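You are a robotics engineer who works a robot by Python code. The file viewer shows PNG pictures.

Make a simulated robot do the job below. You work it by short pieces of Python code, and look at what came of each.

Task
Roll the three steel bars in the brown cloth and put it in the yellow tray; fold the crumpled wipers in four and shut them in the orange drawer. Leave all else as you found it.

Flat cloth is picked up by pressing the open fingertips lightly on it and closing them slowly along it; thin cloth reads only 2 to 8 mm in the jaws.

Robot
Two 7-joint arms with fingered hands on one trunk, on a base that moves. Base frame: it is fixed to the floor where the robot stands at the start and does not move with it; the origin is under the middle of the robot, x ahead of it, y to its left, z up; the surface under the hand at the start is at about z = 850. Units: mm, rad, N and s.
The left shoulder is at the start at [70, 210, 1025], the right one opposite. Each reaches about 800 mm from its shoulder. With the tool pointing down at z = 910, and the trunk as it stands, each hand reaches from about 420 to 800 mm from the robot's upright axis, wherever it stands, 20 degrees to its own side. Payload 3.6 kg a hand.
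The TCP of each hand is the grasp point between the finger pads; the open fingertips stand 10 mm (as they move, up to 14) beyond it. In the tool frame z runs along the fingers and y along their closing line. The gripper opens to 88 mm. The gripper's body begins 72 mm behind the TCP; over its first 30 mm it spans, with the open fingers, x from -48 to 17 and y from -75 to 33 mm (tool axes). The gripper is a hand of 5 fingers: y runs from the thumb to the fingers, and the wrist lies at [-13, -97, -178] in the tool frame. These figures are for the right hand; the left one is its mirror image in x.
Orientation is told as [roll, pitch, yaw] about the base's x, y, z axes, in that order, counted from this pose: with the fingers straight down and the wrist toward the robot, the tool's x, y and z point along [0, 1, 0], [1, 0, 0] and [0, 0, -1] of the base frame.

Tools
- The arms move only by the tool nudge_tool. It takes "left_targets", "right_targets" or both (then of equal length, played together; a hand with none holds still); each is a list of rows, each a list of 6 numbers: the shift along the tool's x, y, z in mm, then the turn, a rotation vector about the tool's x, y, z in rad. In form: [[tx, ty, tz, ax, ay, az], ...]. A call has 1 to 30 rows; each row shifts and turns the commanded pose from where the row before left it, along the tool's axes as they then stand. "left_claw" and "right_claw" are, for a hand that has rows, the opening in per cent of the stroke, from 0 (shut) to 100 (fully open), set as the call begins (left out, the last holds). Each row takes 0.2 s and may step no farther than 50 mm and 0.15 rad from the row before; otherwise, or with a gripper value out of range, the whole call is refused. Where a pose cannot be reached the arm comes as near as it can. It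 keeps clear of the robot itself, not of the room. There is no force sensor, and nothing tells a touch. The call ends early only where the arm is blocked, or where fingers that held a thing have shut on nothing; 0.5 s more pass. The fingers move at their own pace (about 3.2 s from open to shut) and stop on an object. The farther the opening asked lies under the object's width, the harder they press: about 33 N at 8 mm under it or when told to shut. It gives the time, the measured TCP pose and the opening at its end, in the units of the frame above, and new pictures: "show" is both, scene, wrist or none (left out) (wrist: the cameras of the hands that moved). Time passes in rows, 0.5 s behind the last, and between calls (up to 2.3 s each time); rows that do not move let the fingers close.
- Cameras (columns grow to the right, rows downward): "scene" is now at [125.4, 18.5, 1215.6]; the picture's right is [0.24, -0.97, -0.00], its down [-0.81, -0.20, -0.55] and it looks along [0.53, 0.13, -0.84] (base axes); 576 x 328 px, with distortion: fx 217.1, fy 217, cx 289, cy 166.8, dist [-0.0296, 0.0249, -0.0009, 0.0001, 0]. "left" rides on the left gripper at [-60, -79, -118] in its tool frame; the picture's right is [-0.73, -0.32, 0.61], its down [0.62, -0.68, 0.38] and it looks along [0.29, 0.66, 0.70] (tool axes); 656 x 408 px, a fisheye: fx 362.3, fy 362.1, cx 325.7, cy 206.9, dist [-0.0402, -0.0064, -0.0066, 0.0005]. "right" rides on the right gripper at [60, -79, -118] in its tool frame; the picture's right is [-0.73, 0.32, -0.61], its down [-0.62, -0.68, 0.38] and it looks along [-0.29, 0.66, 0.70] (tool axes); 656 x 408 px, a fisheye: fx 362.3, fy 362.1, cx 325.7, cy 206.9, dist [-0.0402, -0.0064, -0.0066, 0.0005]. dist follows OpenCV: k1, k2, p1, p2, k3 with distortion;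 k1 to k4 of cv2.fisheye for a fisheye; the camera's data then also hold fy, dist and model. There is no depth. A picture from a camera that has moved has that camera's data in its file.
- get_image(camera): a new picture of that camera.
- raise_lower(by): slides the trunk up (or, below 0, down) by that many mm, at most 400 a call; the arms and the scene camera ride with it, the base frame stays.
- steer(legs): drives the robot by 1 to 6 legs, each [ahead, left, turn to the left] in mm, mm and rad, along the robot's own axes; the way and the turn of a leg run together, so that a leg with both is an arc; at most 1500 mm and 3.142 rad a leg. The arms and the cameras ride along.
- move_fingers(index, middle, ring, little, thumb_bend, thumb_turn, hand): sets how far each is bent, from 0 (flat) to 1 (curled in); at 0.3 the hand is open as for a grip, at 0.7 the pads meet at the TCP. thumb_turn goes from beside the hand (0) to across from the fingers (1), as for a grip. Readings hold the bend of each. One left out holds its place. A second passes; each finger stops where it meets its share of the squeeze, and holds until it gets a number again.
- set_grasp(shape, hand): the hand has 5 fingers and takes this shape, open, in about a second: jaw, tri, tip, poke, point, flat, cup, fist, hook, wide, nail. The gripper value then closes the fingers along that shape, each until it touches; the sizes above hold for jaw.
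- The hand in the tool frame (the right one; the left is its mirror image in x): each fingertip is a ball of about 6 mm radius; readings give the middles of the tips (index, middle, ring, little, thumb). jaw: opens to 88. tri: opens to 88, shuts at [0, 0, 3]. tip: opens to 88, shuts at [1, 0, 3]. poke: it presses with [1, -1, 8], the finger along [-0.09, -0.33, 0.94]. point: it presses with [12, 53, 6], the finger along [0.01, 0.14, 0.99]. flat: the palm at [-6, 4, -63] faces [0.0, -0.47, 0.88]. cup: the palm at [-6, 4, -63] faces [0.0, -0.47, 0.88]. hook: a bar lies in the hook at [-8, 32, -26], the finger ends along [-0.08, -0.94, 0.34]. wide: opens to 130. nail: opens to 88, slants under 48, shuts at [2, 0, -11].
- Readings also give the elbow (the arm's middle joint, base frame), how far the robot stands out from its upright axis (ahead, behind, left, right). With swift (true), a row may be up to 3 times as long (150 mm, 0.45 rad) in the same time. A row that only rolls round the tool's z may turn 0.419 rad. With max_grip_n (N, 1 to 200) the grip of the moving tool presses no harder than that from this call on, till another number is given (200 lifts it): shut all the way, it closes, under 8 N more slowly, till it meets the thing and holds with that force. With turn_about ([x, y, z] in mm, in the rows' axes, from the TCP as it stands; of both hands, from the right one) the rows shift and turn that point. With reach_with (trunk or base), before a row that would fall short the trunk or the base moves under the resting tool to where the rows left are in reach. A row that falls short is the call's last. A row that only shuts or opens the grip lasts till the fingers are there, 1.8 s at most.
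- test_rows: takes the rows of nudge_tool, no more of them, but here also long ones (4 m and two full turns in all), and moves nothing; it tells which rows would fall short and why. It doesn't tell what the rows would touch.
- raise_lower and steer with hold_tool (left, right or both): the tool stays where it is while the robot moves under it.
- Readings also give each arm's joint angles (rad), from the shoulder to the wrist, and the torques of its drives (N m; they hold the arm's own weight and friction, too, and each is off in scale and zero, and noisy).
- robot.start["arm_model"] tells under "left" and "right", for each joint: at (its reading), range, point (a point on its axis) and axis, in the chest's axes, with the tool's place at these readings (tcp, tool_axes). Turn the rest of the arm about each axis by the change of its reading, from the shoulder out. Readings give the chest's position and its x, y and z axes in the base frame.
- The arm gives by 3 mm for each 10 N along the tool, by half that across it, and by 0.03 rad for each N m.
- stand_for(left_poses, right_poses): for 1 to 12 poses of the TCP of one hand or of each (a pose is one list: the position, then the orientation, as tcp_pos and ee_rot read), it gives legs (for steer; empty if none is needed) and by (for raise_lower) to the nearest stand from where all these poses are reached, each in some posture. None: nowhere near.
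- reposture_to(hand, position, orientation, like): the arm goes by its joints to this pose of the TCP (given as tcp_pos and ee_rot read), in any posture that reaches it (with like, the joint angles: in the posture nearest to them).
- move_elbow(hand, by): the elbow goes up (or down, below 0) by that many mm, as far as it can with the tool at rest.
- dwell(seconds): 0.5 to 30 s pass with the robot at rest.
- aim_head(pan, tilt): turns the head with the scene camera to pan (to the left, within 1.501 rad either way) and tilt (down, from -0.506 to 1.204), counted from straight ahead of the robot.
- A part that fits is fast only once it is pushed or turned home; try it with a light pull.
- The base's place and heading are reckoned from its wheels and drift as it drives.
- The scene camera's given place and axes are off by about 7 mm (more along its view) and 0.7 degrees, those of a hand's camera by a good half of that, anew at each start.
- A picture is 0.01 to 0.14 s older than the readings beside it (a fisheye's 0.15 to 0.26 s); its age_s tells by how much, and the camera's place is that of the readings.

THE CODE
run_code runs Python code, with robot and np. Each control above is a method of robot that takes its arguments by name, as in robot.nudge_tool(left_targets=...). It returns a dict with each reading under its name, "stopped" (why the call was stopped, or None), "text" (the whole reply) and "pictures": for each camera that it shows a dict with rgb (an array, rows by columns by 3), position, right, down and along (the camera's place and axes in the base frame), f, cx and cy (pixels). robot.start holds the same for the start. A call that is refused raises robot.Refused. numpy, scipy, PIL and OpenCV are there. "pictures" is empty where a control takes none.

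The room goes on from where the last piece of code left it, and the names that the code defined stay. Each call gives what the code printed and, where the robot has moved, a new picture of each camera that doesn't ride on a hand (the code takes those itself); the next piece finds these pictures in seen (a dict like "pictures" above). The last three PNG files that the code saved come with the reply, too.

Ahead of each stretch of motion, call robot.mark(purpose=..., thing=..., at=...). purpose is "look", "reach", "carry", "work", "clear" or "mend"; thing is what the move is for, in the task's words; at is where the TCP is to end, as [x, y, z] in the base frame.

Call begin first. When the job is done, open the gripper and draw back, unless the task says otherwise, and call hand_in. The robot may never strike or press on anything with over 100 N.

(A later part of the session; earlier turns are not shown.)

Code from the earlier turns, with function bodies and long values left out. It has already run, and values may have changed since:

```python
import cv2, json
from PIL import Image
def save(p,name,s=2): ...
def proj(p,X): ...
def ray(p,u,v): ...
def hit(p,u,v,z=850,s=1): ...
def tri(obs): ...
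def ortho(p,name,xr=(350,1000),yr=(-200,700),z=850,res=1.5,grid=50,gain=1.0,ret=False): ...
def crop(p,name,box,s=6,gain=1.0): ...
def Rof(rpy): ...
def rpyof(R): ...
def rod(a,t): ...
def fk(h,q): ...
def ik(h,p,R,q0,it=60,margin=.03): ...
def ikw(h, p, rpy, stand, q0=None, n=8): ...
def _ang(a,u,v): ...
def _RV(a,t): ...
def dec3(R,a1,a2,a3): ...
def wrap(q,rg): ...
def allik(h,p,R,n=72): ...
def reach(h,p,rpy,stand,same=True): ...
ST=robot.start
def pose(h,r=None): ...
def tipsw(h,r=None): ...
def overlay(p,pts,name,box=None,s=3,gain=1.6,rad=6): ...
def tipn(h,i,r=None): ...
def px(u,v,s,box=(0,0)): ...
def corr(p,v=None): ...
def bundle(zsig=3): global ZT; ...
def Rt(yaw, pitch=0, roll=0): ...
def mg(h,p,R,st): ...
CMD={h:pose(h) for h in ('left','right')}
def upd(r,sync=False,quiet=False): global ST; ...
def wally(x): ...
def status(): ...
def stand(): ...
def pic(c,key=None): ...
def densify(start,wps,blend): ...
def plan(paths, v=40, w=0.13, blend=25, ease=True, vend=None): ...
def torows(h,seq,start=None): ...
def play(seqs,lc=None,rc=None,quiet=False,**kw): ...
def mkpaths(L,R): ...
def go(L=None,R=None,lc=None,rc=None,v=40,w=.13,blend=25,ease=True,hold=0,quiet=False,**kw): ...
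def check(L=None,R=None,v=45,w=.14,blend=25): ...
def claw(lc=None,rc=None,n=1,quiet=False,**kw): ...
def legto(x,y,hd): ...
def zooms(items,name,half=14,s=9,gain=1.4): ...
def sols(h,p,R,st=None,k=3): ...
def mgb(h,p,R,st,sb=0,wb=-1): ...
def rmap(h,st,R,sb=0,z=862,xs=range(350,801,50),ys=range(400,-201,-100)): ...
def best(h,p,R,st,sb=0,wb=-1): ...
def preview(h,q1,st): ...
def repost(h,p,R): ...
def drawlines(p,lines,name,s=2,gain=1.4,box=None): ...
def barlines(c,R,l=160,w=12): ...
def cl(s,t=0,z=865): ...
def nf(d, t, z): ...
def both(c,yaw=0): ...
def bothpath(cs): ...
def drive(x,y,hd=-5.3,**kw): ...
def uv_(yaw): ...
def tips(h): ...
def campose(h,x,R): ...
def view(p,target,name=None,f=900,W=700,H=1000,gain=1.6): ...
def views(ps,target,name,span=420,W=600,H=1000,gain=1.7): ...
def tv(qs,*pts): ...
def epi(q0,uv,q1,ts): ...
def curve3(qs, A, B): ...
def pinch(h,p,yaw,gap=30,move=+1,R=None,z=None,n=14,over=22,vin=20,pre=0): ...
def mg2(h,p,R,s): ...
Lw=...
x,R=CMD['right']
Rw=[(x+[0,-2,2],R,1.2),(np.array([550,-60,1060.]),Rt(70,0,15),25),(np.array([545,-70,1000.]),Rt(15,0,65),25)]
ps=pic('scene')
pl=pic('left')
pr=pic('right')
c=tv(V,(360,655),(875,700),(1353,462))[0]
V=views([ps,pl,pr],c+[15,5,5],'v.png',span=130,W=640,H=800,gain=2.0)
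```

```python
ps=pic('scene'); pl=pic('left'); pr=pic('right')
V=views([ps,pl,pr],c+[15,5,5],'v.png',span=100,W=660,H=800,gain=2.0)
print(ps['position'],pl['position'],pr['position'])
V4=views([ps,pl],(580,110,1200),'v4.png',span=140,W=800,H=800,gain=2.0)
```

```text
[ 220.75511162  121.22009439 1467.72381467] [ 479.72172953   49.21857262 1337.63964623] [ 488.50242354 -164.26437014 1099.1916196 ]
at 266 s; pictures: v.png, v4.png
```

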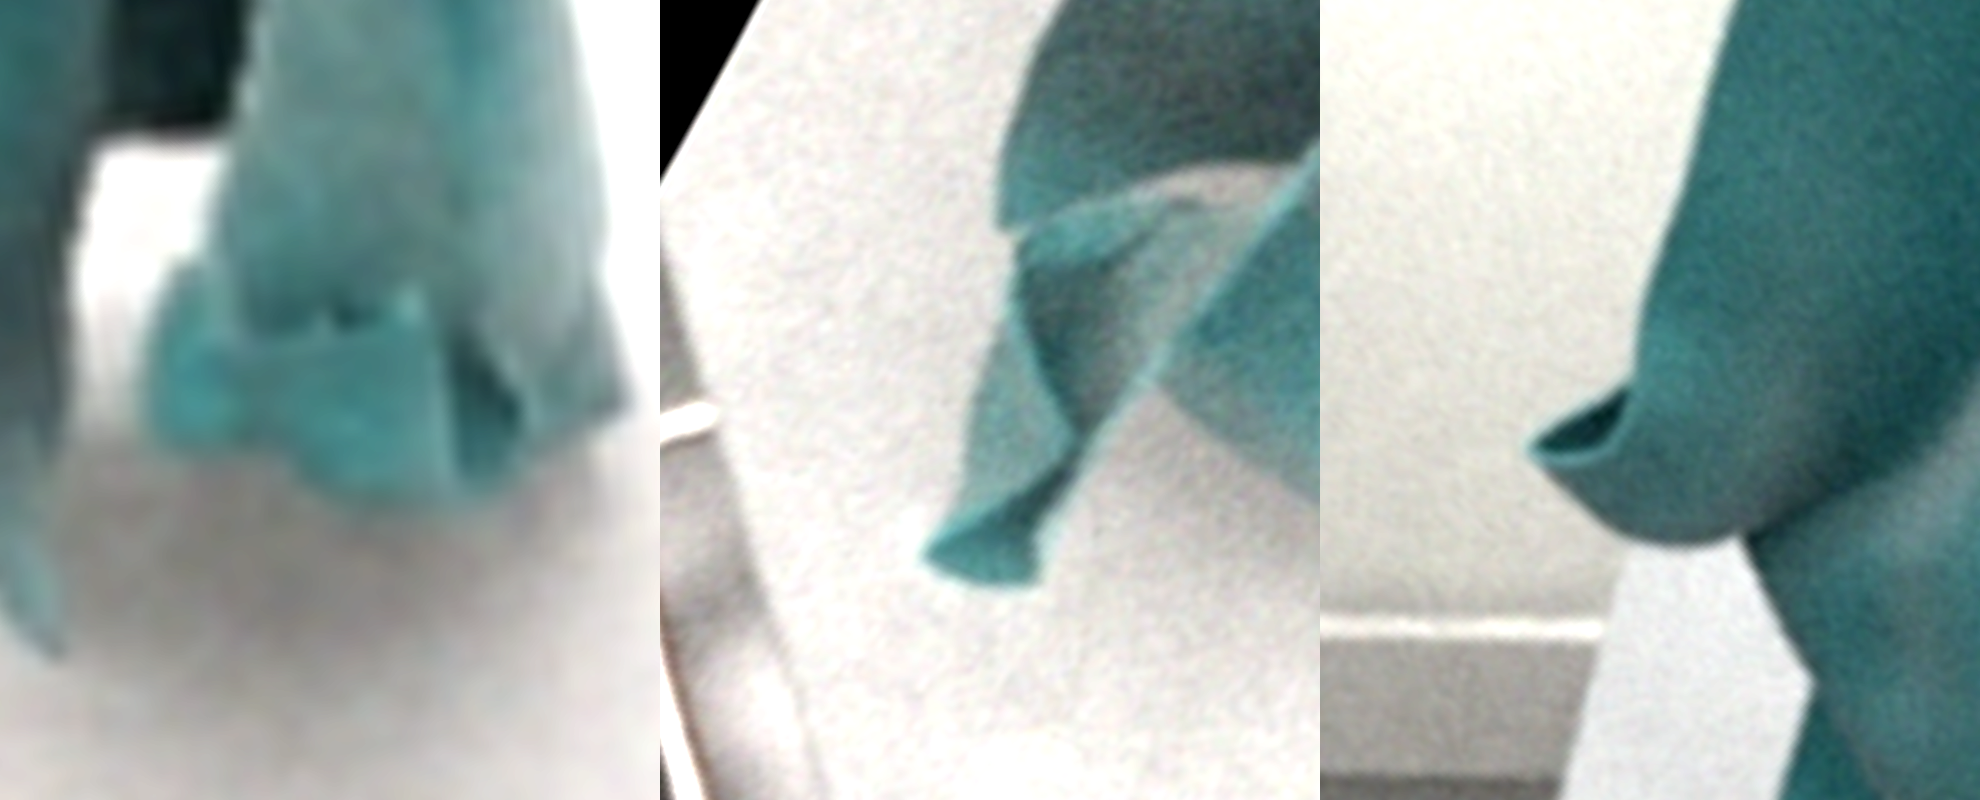

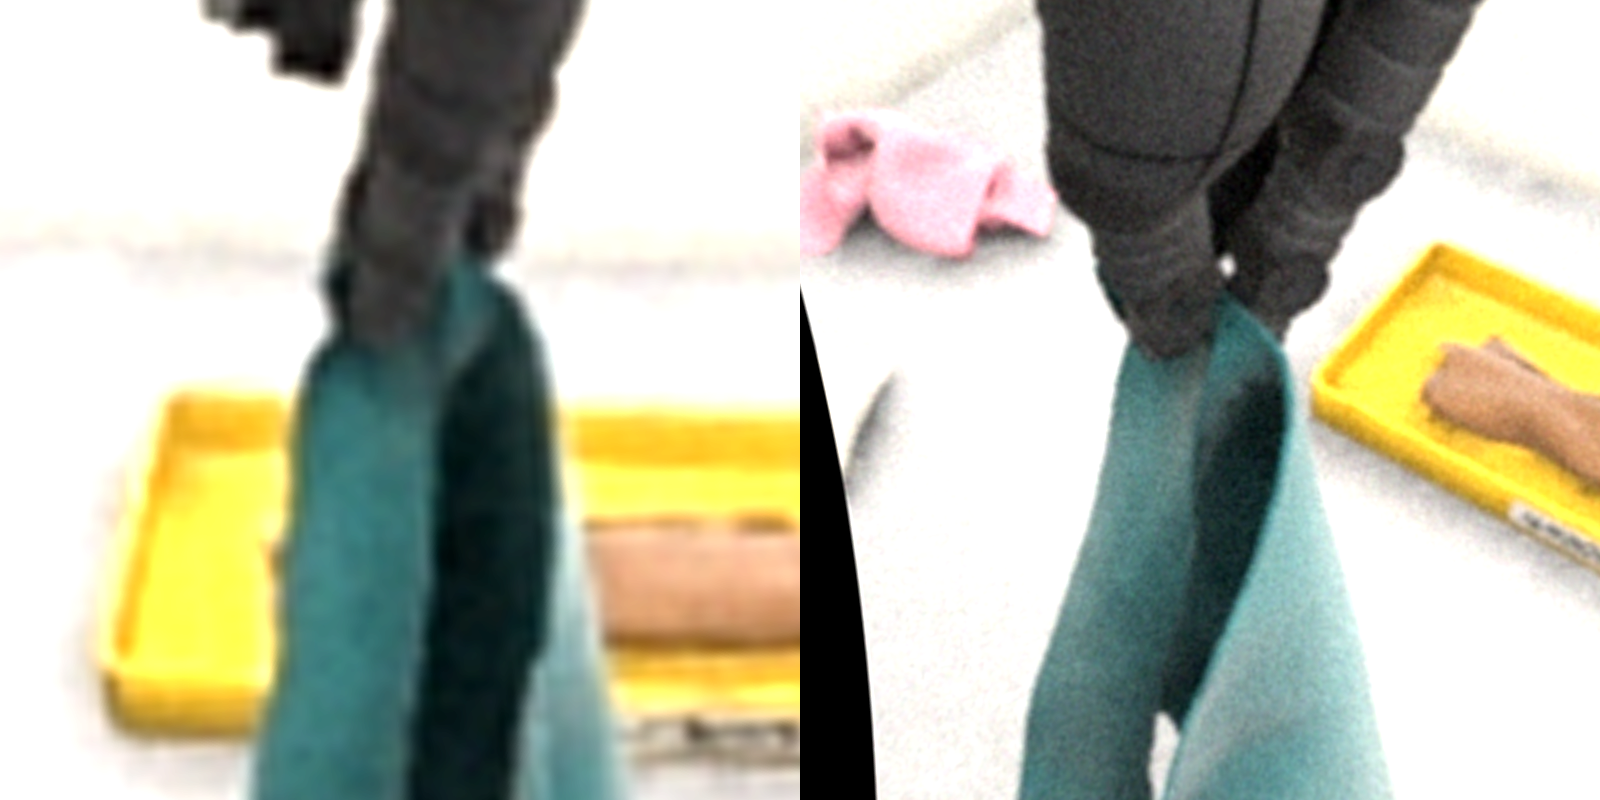

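```python
print('tip',tv(V,(412,288),(1078,438),(1630,385)))
print('apex',tv(V,(455,490),(922,560),(1528,447)))
print('before',tv(V,(525,420),(1040,585),(1605,455)))
print('AB apex',tv(V,(225,350),(1015,270)), tv(V,(150,400),(1020,240)), tv(V,(180,270),(1170,180)))
print('AD',curve3(V,[(1045,530),(1100,440),(1160,360),(1240,240),(1310,160)],[(1605,455),(1630,410),(1640,310),(1680,170),(1735,0)]))
print('AB low',curve3(V,[(1745,540),(1812,680)],[(1020,240),(1100,195),(1200,162),(1280,168),(1160,380),(1230,450),(1320,500)]))
```

```text
tip (array([ 502.5,   83. , 1048.5]), [5.1, 3.3, 8.0])
apex (array([ 483.2,   78.9, 1039. ]), [1.1, 0.8, 0.5])
before (array([ 493.4,   69.8, 1039.8]), [0.2, 1.5, 1.4])
AB apex (array([ 506.9,  106.8, 1041.4]), [0.9, 0.9]) (array([ 511.2,  115.3, 1023.5]), [0.6, 0.6]) (array([ 531.5,  112.2, 1025.5]), [2.2, 2.2])
AD [[4.9700e+02 7.4300e+01 1.0585e+03 0.0000e+00]
 [5.0460e+02 7.8900e+01 1.0826e+03 1.0000e-01]
 [5.1020e+02 8.3500e+01 1.0906e+03 2.7000e+00]
 [5.1670e+02 9.2100e+01 1.0915e+03 8.7000e+00]
 [5.2170e+02 9.7000e+01 1.0926e+03 1.3500e+01]]
AB low [[ 488.5 -164.3 1099.2    0. ]
 [ 488.5 -164.3 1099.2    0. ]]
at 266 s; pictures: none, as the robot has not moved
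```

```python
upd(robot.dwell(seconds=8),quiet=True)
print(tips('left'),ST['clock'])
ps=pic('scene'); pl=pic('left'); pr=pic('right')
V=views([ps,pl,pr],c+[15,5,5],'v.png',span=100,W=660,H=800,gain=2.0)
```

```text
[[-9.4, -0.2, 3.2], [8.1, -0.8, 4.3], [1.0, -5.7, 2.6]] 273.5
at 274 s; pictures: scene, v.png
```

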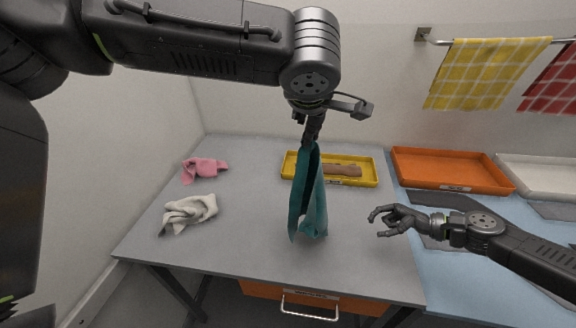

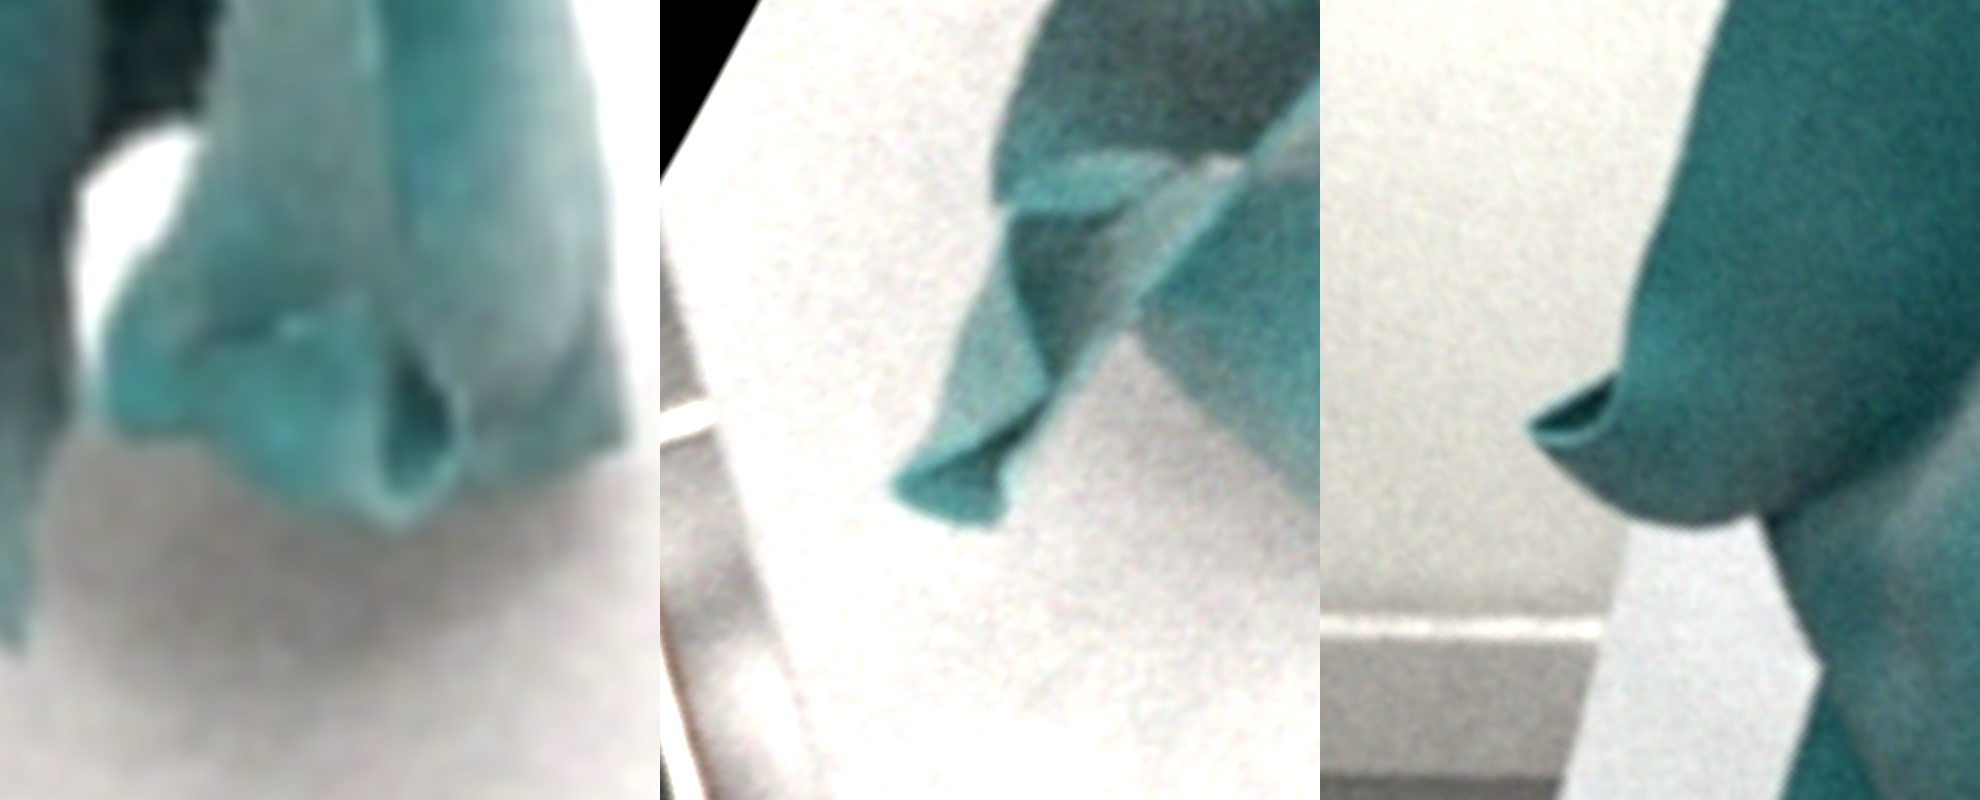

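```python
RR=Rt(-6,-8,45)
G=np.array([556,50,1066.])
robot.mark(purpose='mend',thing='teal wiper',at=G.tolist())
Lw=[(np.array([620,90,1228.]),Rt(10,0,10),8)]; Rw=[(np.array([552,-25,1075.]),RR,14)]
check(L=Lw,R=Rw)
go(L=Lw,R=Rw,rc=24,w=.07,hold=5)
print(tips('left'))
upd(robot.dwell(seconds=2),quiet=True)
ps=pic('scene'); pl=pic('left'); pr=pic('right')
V=views([ps,pl,pr],(552,35,1050),'v.png',span=130,W=660,H=800,gain=2.0)
```

```text
every row is in reach
left fingertips at the last pose, as now bent (base frame): [[621.0, 81.0, 1223.0], [617.0, 98.0, 1225.0], [614.0, 101.0, 1286.0], [611.0, 109.0, 1291.0], [613.0, 90.0, 1225.0]]
right fingertips at the last pose, as now bent (base frame): [[573.0, -20.0, 1074.0], [571.0, -31.0, 1064.0], [543.0, -73.0, 1094.0], [541.0, -83.0, 1091.0], [530.0, -21.0, 1076.0]]
L [ 619.5   88.7 1227.6] rpy [10.4  0.1  9.9] err [-0.5 -1.3 -0.4] 0.4 gap 0.0 elb [388.0, 305.0, 1474.0] q [ 2.42  0.08 -2.17  1.55  1.79 -1.31  1.46]
R [ 552.   -25.7 1075.4] rpy [44.9  7.9 -6. ] err [ 0.  -0.7  0.4] 0.1 gap 25.3 elb [273.0, -368.0, 1274.0] q [ 1.76  1.09 -1.96  2.18  1.11 -0.52  1.67]
base [83.2, 126.3, -0.097] chest z 1253.6 out [580.0, 270.0, 280.0, 540.0] t 276.4
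[[-9.4, -0.2, 3.2], [8.1, -0.8, 4.3], [0.1, -6.5, 3.3]]
at 279 s; pictures: scene, v.png
```

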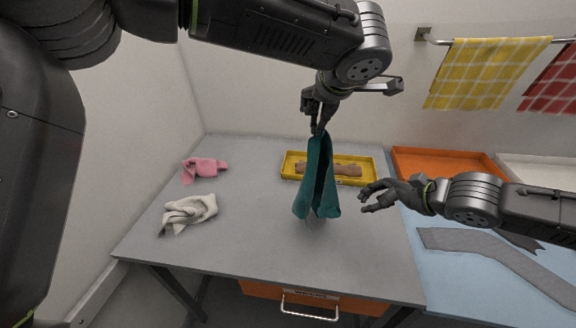

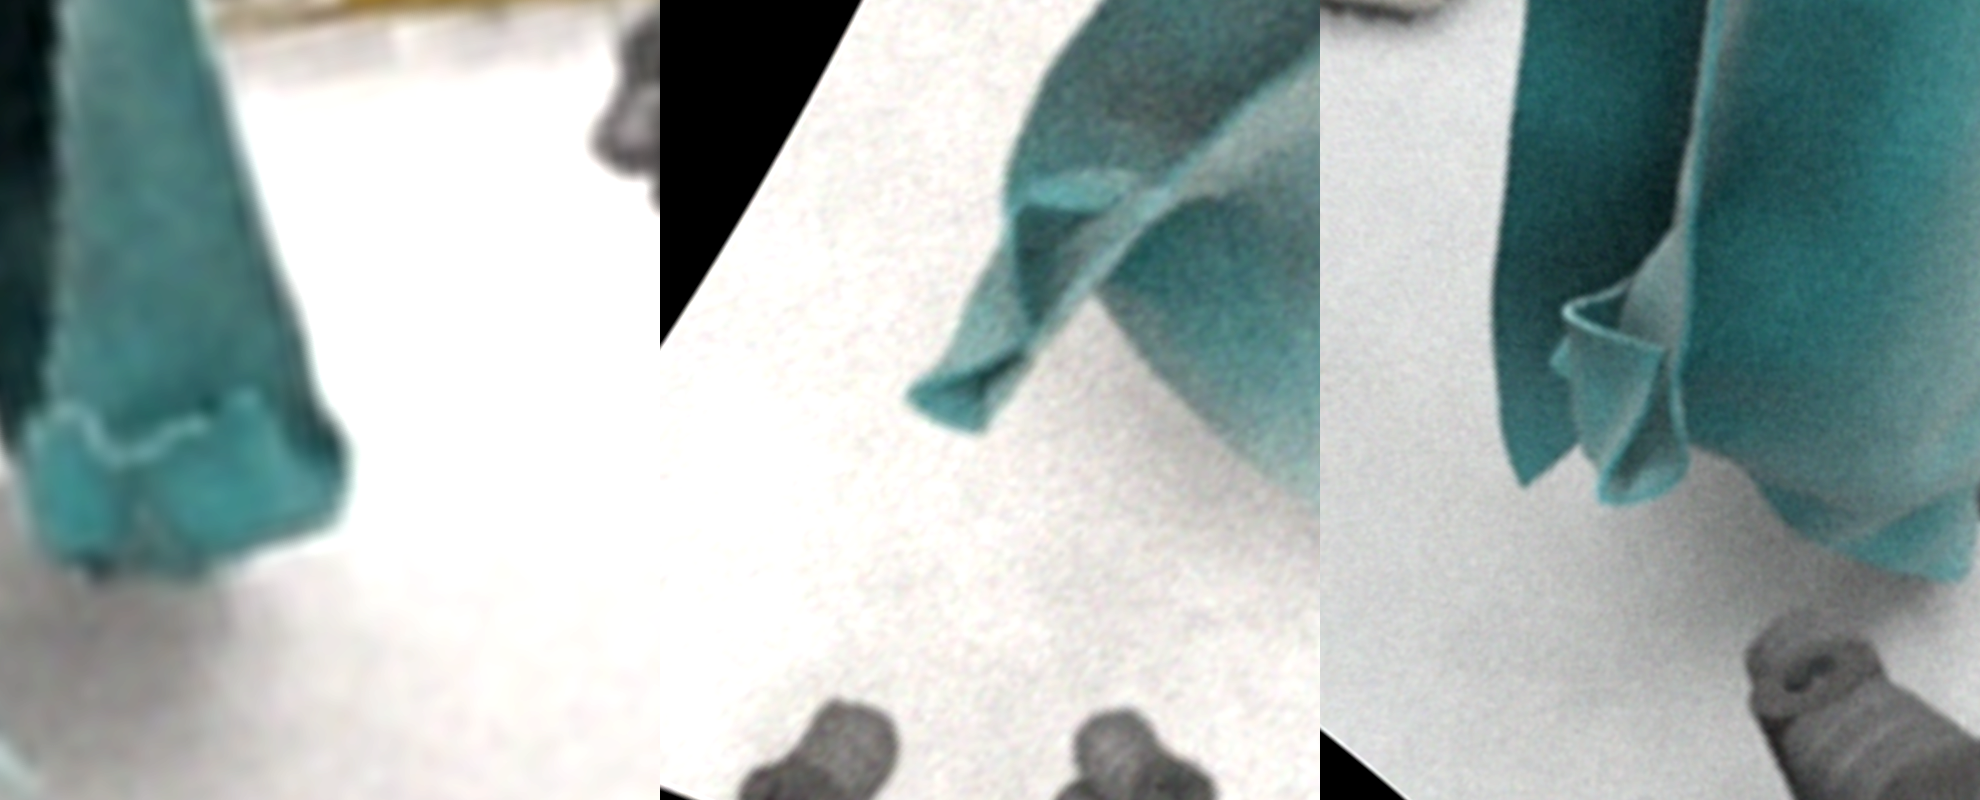

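```python
print('tip',tv(V,(1030,345),(1665,348)),tv(V,(255,398),(1665,348)))
print('ABapex',tv(V,(1015,215),(1565,312)),tv(V,(120,455),(1565,312)))
print('AB2',tv(V,(1130,195),(1630,285)),tv(V,(65,405),(1630,285)))
print('apex',tv(V,(908,402),(1603,497)))
print('AD',curve3(V,[(985,430),(1005,385),(1045,325),(1100,260),(1170,180),(1250,115),(1315,70)],[(1685,470),(1680,380),(1688,300),(1690,220),(1700,120),(1718,0)]))
print('thumb',tv(V,(855,745),(1812,672)),tipsw('right')[4])
print(pl['position'],pr['position'])
```

```text
tip (array([ 559. ,   43.2, 1050.5]), [1.5, 1.5]) (array([ 562.1,   45.8, 1043.5]), [1.2, 1.2])
ABapex (array([ 555. ,   68.4, 1038.2]), [1.0, 1.0]) (array([ 557.1,   68.7, 1038.1]), [1.4, 1.4])
AB2 (array([ 575.3,   76.8, 1024.9]), [0.9, 0.9]) (array([ 576. ,   74.2, 1029.4]), [2.1, 2.1])
apex (array([ 539.4,   34.8, 1032.9]), [2.2, 2.2])
AD [[5.5180e+02 2.6100e+01 1.0797e+03 0.0000e+00]
 [5.5440e+02 2.8400e+01 1.1078e+03 0.0000e+00]
 [5.5940e+02 3.3500e+01 1.1215e+03 7.0000e-01]
 [5.6660e+02 4.3400e+01 1.1135e+03 1.4000e+00]
 [5.7680e+02 5.7700e+01 1.0999e+03 2.3000e+00]
 [5.8840e+02 7.1000e+01 1.0903e+03 1.9000e+00]
 [5.9920e+02 8.3500e+01 1.0769e+03 1.2000e+00]]
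thumb (array([ 535.8,  -20.9, 1069.7]), [0.7, 0.7]) [ 533.14154079  -22.18195803 1076.53847226]
[ 554.5777808    -7.87219827 1337.63739503] [ 487.16441027  -56.94944011 1203.89824932]
at 279 s; pictures: none, as the robot has not moved
```

```python
V=views([ps,pl,pr],(552,15,1060),'v.png',span=150,W=660,H=800,gain=2.0)
ims=[]
for q in V:
    im=q['rgb'].copy()
    for t in tipsw('right')[[0,1,4]]:
        u,v=proj(q,t[None])[0]; r=6*q['f']/np.linalg.norm(t-q['position']); cv2.circle(im,(int(u),int(v)),int(r),(255,0,0),1)
    ims.append(im)
Image.fromarray(np.hstack(ims)).save('v.png')
```

```text
at 279 s; pictures: v.png
```

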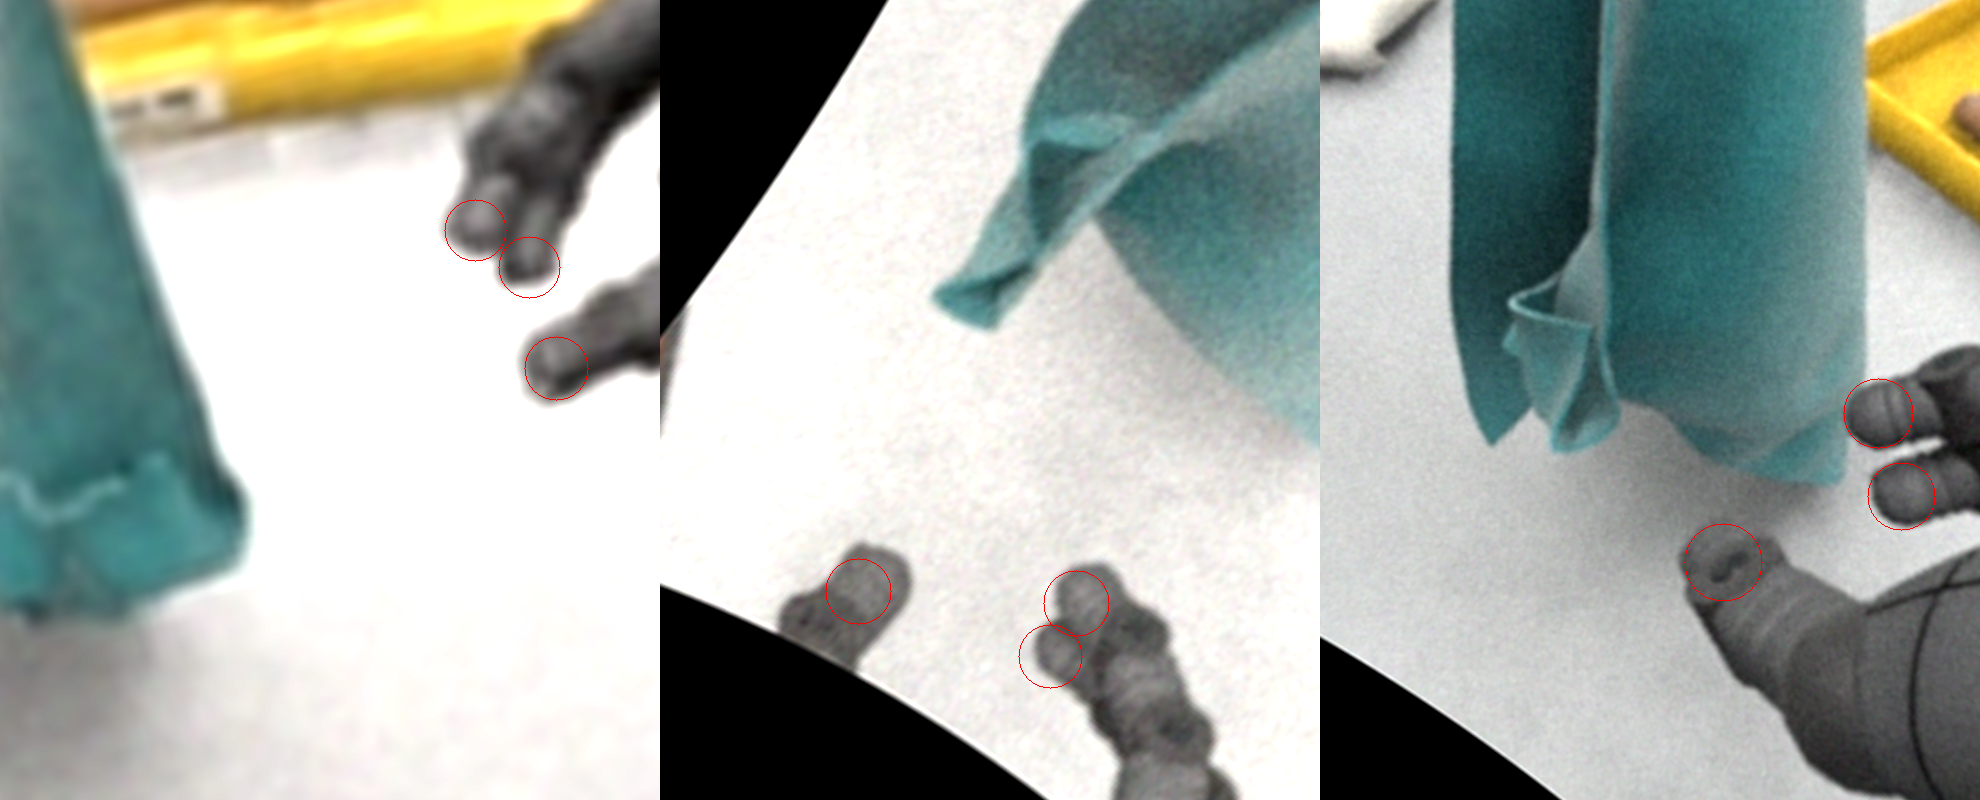

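```python
RR=Rt(-16,-9,45); off=3*RR[:,2]
robot.mark(purpose='mend',thing='teal wiper',at=[560,50,1015])
go(R=[(np.array([561,27,1069.])-off,RR,14),(np.array([579,66,1066.])-off,RR,10)],blend=12,quiet=True)
claw(rc=4.5,max_grip_n=6,quiet=True)
print(ST['right_finger_gap'],tips('right'))
pr0=pic('right'); ps0=pic('scene')
go(R=[(np.array([571,62,1034.])-off,RR,6),(np.array([563,53,1016.])-off,RR,5)],blend=10,quiet=True)
print(ST['right_finger_gap'],tips('right'),tips('left'))
ps=pic('scene'); pl=pic('left'); pr=pic('right')
V=views([ps0,pr0],(570,55,1045),'v0.png',span=130,W=700,H=800,gain=2.0)
V=views([ps,pl,pr],(560,50,1025),'v.png',span=130,W=660,H=800,gain=2.0)
```

```text
8.5 [[6.6, 7.9, 2.6], [-7.9, 6.4, 1.8], [1.8, -4.5, 1.1]]
7.6 [[6.6, 7.9, 2.6], [-8.5, 4.6, 1.8], [1.7, -4.0, 0.0]] [[-9.4, -0.2, 3.2], [8.5, -1.1, 2.7], [0.1, -6.5, 3.3]]
at 287 s; pictures: scene, v0.png, v.png
```

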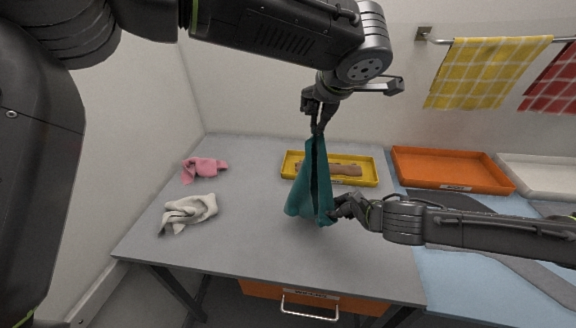

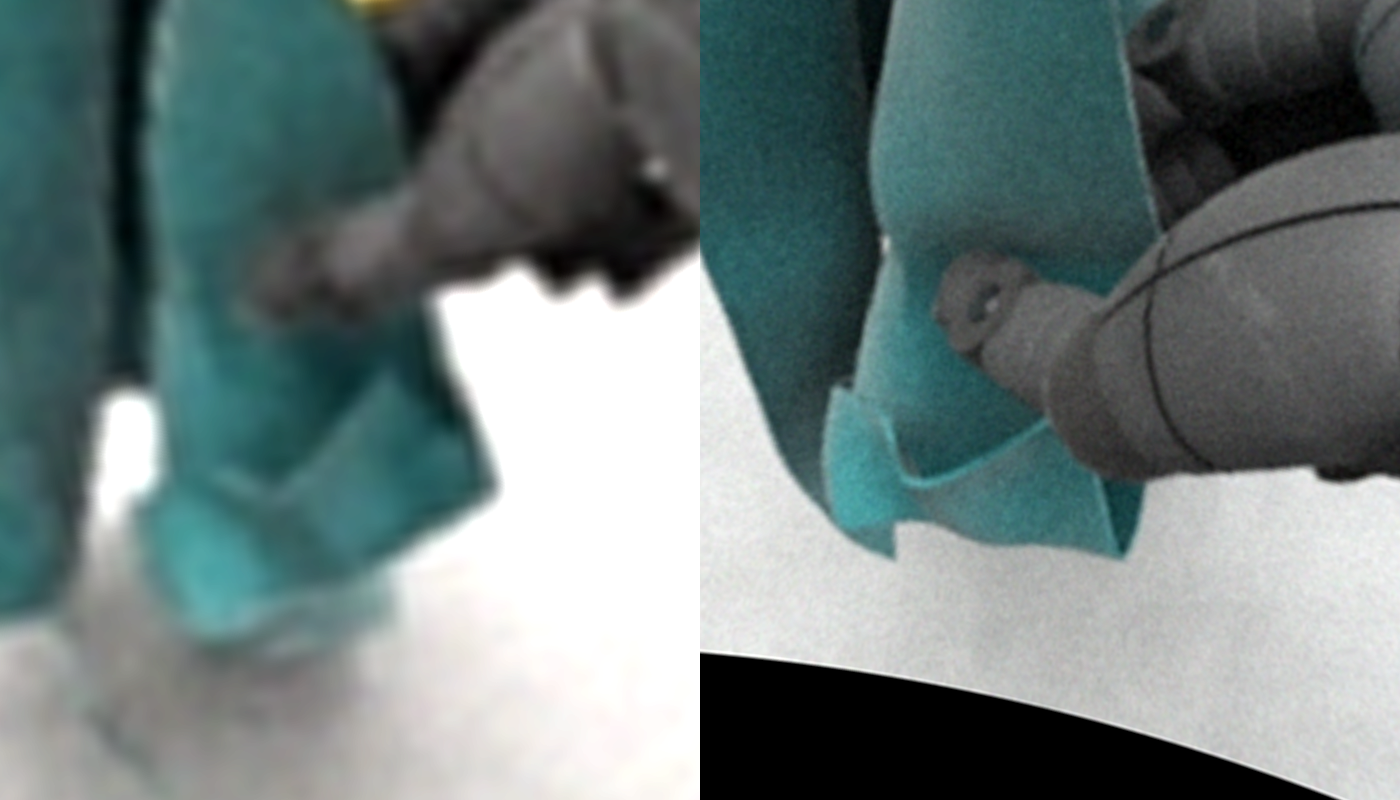

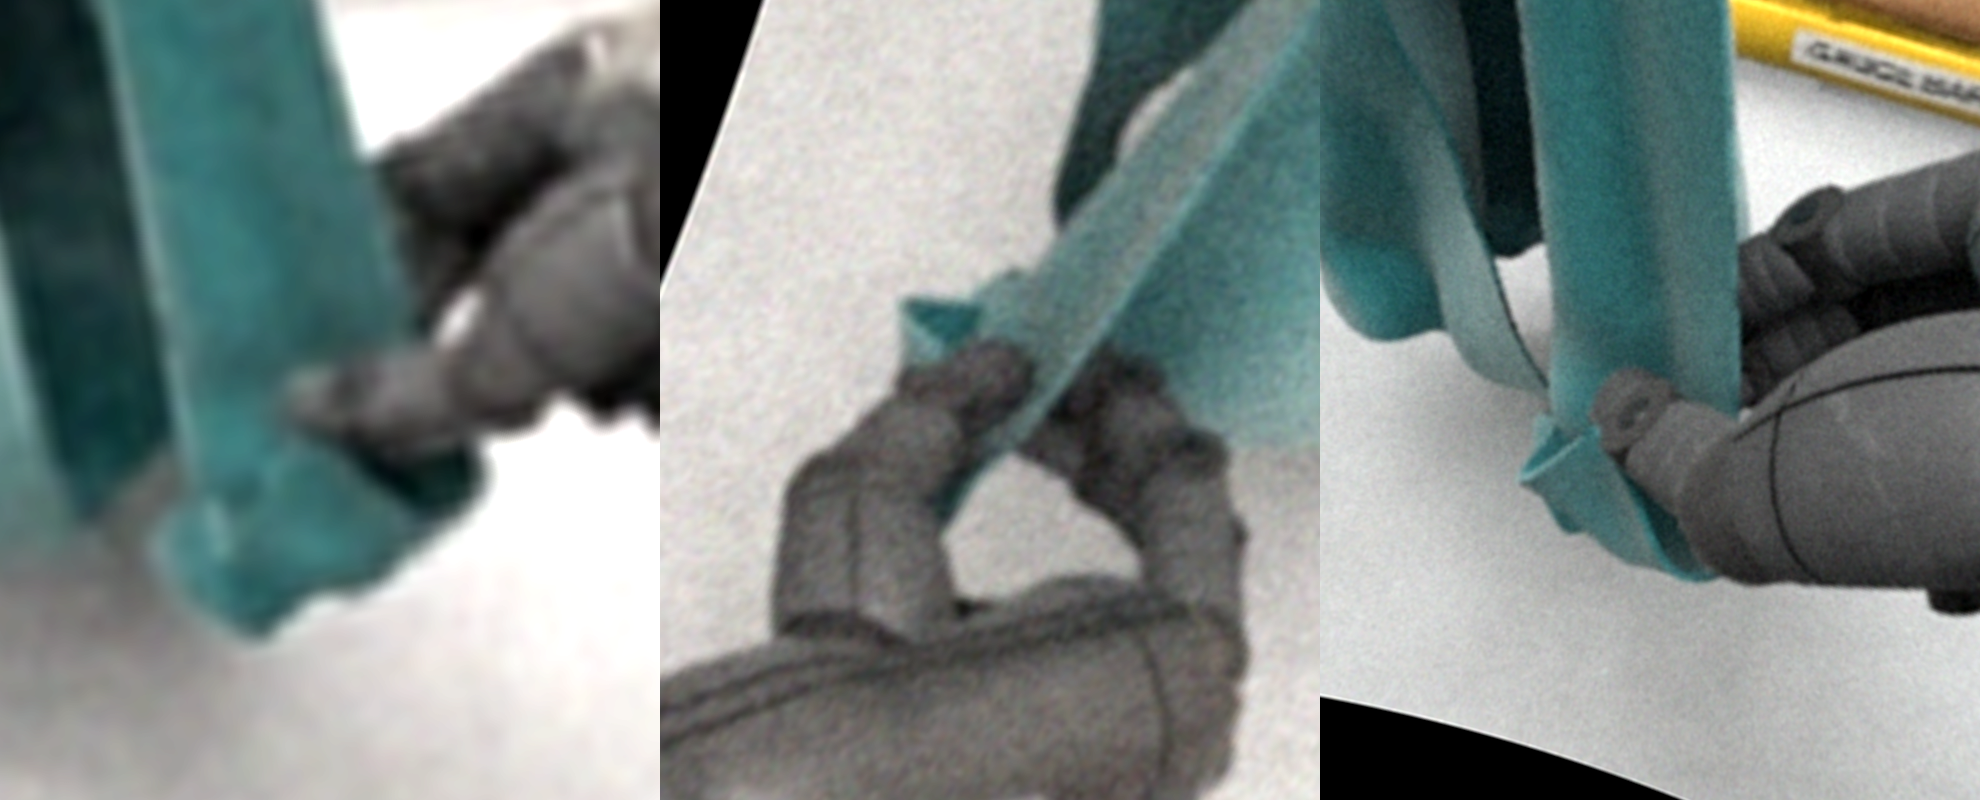

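```python
status()
V4=views([ps,pl],(620,89,1205),'v4.png',span=140,W=800,H=800,gain=2.0)
V=views([ps,pr],(560,50,1015),'v.png',span=90,W=800,H=800,gain=2.2)
print(np.linalg.norm(tipsw('left')[4]-tipsw('right')[4]), ST['right_bend'], ST['left_bend'])
```

```text
L [ 619.5   89.1 1226.2] rpy [10.5  0.1  9.9] err [-0.5 -0.9 -1.8] 0.5 gap 0.0 elb [388.0, 305.0, 1473.0] q [ 2.42  0.08 -2.17  1.55  1.79 -1.31  1.45]
R [ 562.6   50.4 1019.8] rpy [ 45.1   8.8 -15.9] err [-0.1 -0.5  1.7] 0.2 gap 7.6 elb [342.0, -320.0, 1224.0] q [ 1.48  0.82 -1.83  2.17  0.54 -0.8   2.31]
base [83.2, 126.3, -0.097] chest z 1252.0 out [580.0, 270.0, 280.0, 480.0] t 286.5
211.51176292572555 [0.7, 0.71, 1.0, 1.0, 0.66, 1.0] [0.7, 0.72, 1.0, 1.0, 0.7, 1.0]
at 287 s; pictures: v4.png, v.png
```

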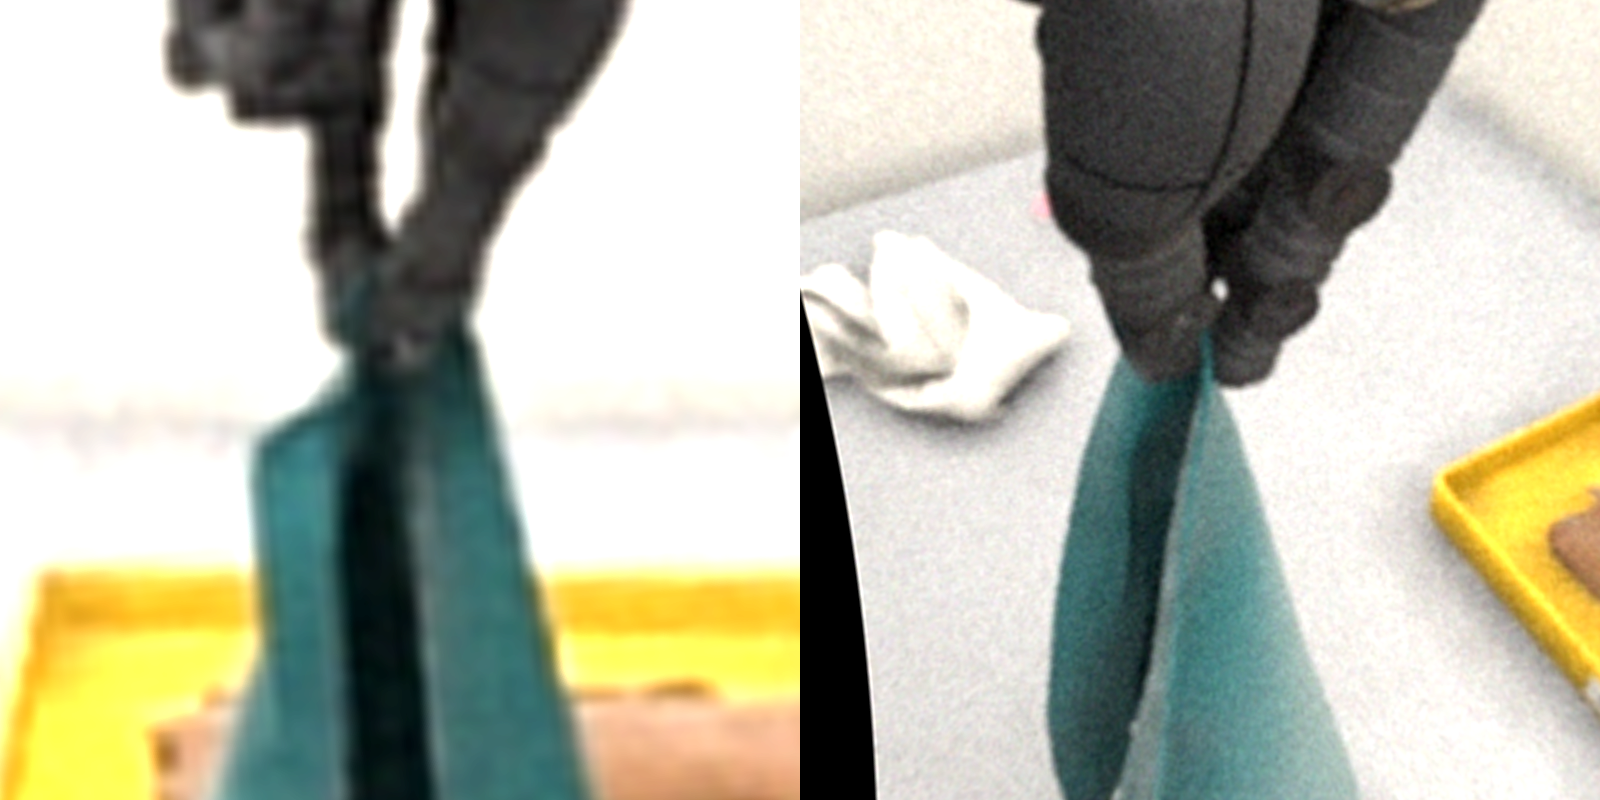

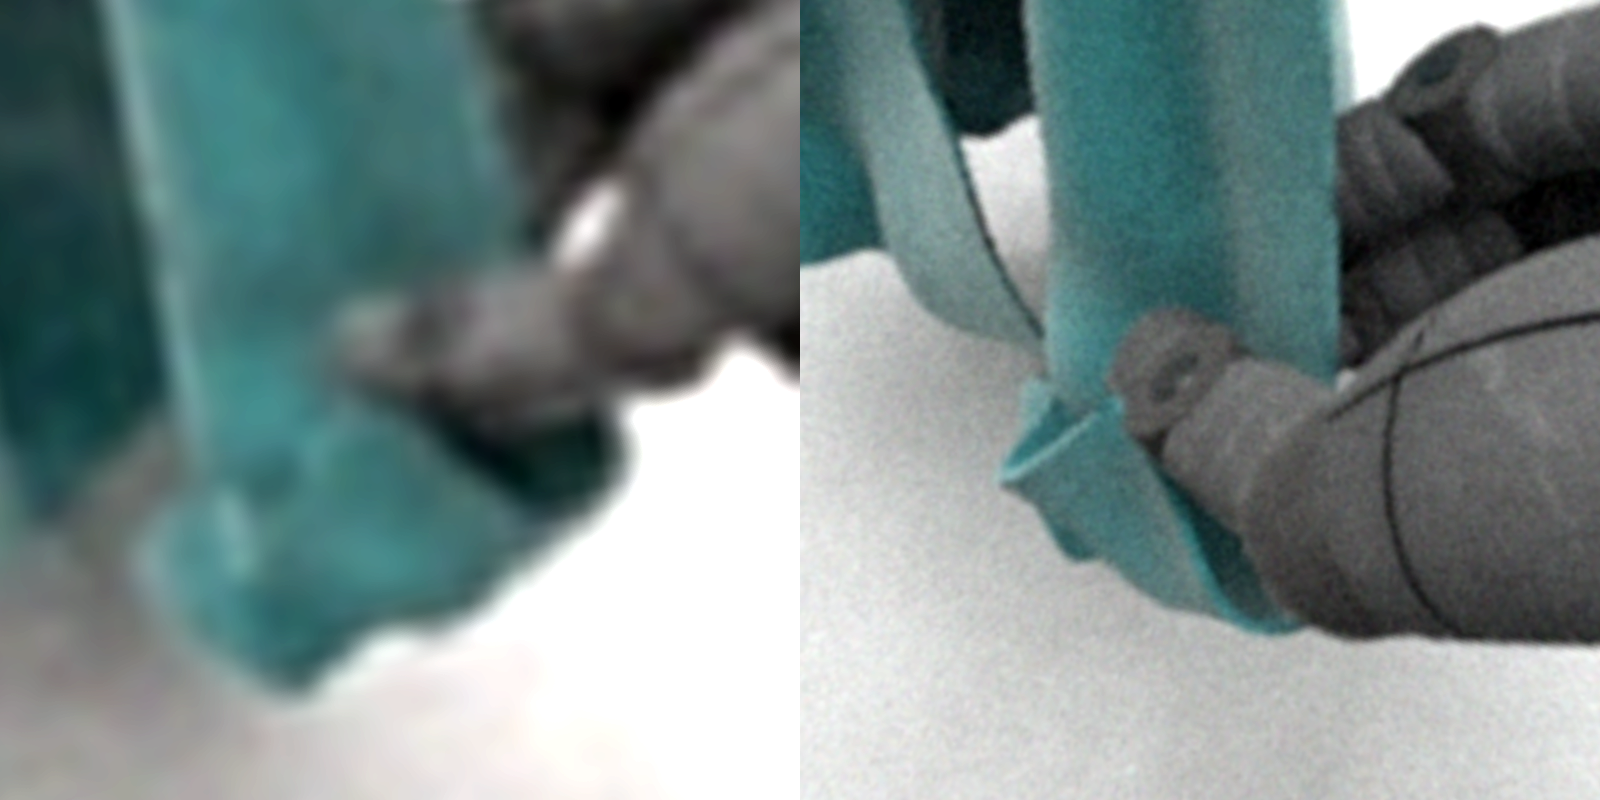

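```python
x,R=CMD['right']
go(R=[(x+np.array([-1.2,-.8,-4]),R,1.2)],ease=False,max_grip_n=1.5,hold=2)
print(ST['right_finger_gap'],tips('right'),tips('left'))
ps=pic('scene'); pl=pic('left'); pr=pic('right')
V=views([ps,pl,pr],(560,50,1012),'v.png',span=100,W=660,H=800,gain=2.2)
```

```text
L [ 619.7   89.1 1227.5] rpy [10.4  0.1  9.9] err [-0.3 -0.9 -0.5] 0.4 gap 0.0 elb [388.0, 305.0, 1473.0] q [ 2.42  0.08 -2.17  1.55  1.8  -1.31  1.45]
R [ 560.8   50.2 1014.3] rpy [ 45.    9.  -15.9] err [-0.7  0.1  0.2] 0.1 gap 4.1 elb [341.0, -320.0, 1221.0] q [ 1.46  0.82 -1.83  2.17  0.52 -0.79  2.31]
base [83.2, 126.3, -0.097] chest z 1252.0 out [580.0, 270.0, 280.0, 480.0] t 291.5
4.1 [[8.3, 8.4, 4.4], [-6.9, 7.8, 3.1], [-0.2, -9.3, 1.5]] [[-9.4, -0.2, 3.2], [8.5, -1.1, 2.7], [0.1, -6.5, 3.3]]
at 292 s; pictures: scene, v.png
```

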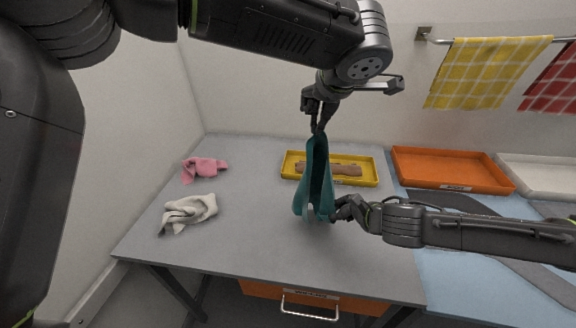

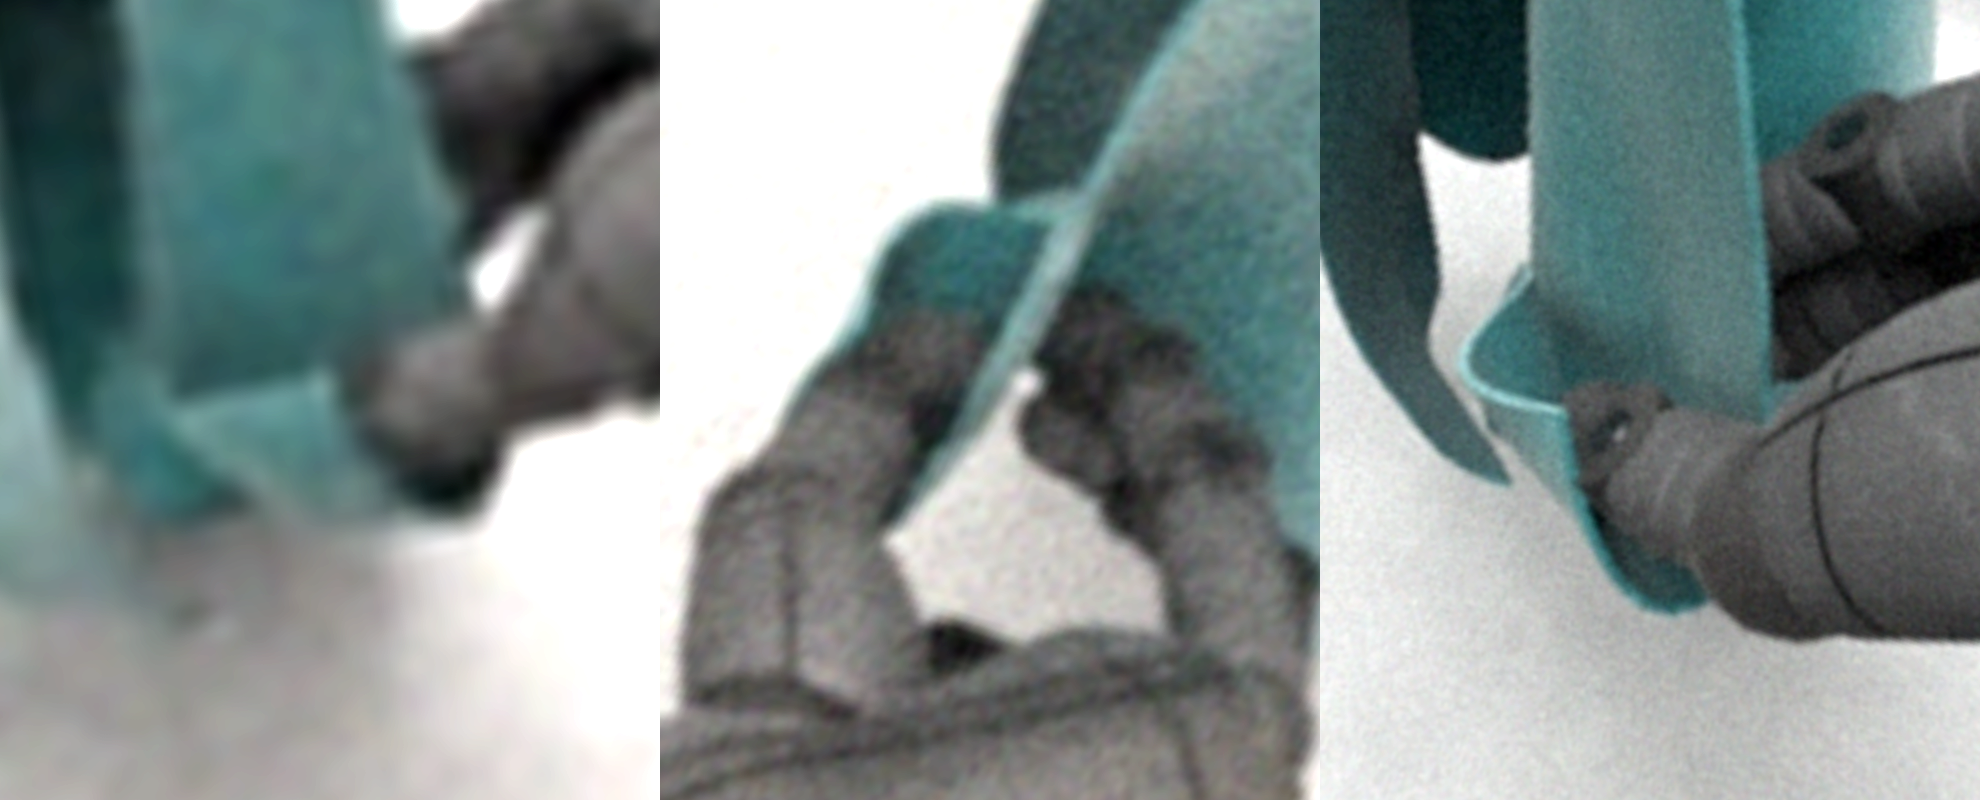

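```python
x,R=CMD['right']
u=(x-CMD['left'][0]); u/=np.linalg.norm(u)
go(R=[(x+18*u,R,4)],hold=1)
print(ST['right_finger_gap'],tips('right'),tips('left'))
ps=pic('scene'); pl=pic('left'); pr=pic('right')
V=views([ps,pl,pr],(556,48,995),'v.png',span=100,W=660,H=800,gain=2.2)
```

```text
L [ 619.6   89.  1227.4] rpy [10.4  0.1  9.9] err [-0.4 -1.  -0.6] 0.4 gap 0.0 elb [388.0, 305.0, 1473.0] q [ 2.42  0.08 -2.17  1.55  1.8  -1.31  1.45]
R [556.1  47.3 997.3] rpy [ 45.    9.  -15.9] err [-0.8  0.4  0.3] 0.1 gap 4.1 elb [337.0, -321.0, 1209.0] q [ 1.41  0.83 -1.83  2.16  0.46 -0.78  2.32]
base [83.2, 126.3, -0.097] chest z 1252.0 out [580.0, 270.0, 280.0, 490.0] t 296.3
4.1 [[8.3, 8.4, 4.4], [-6.9, 7.8, 3.1], [-0.2, -9.3, 1.5]] [[-9.4, -0.2, 3.2], [8.5, -1.1, 2.7], [0.1, -6.5, 3.3]]
at 297 s; pictures: scene, v.png
```

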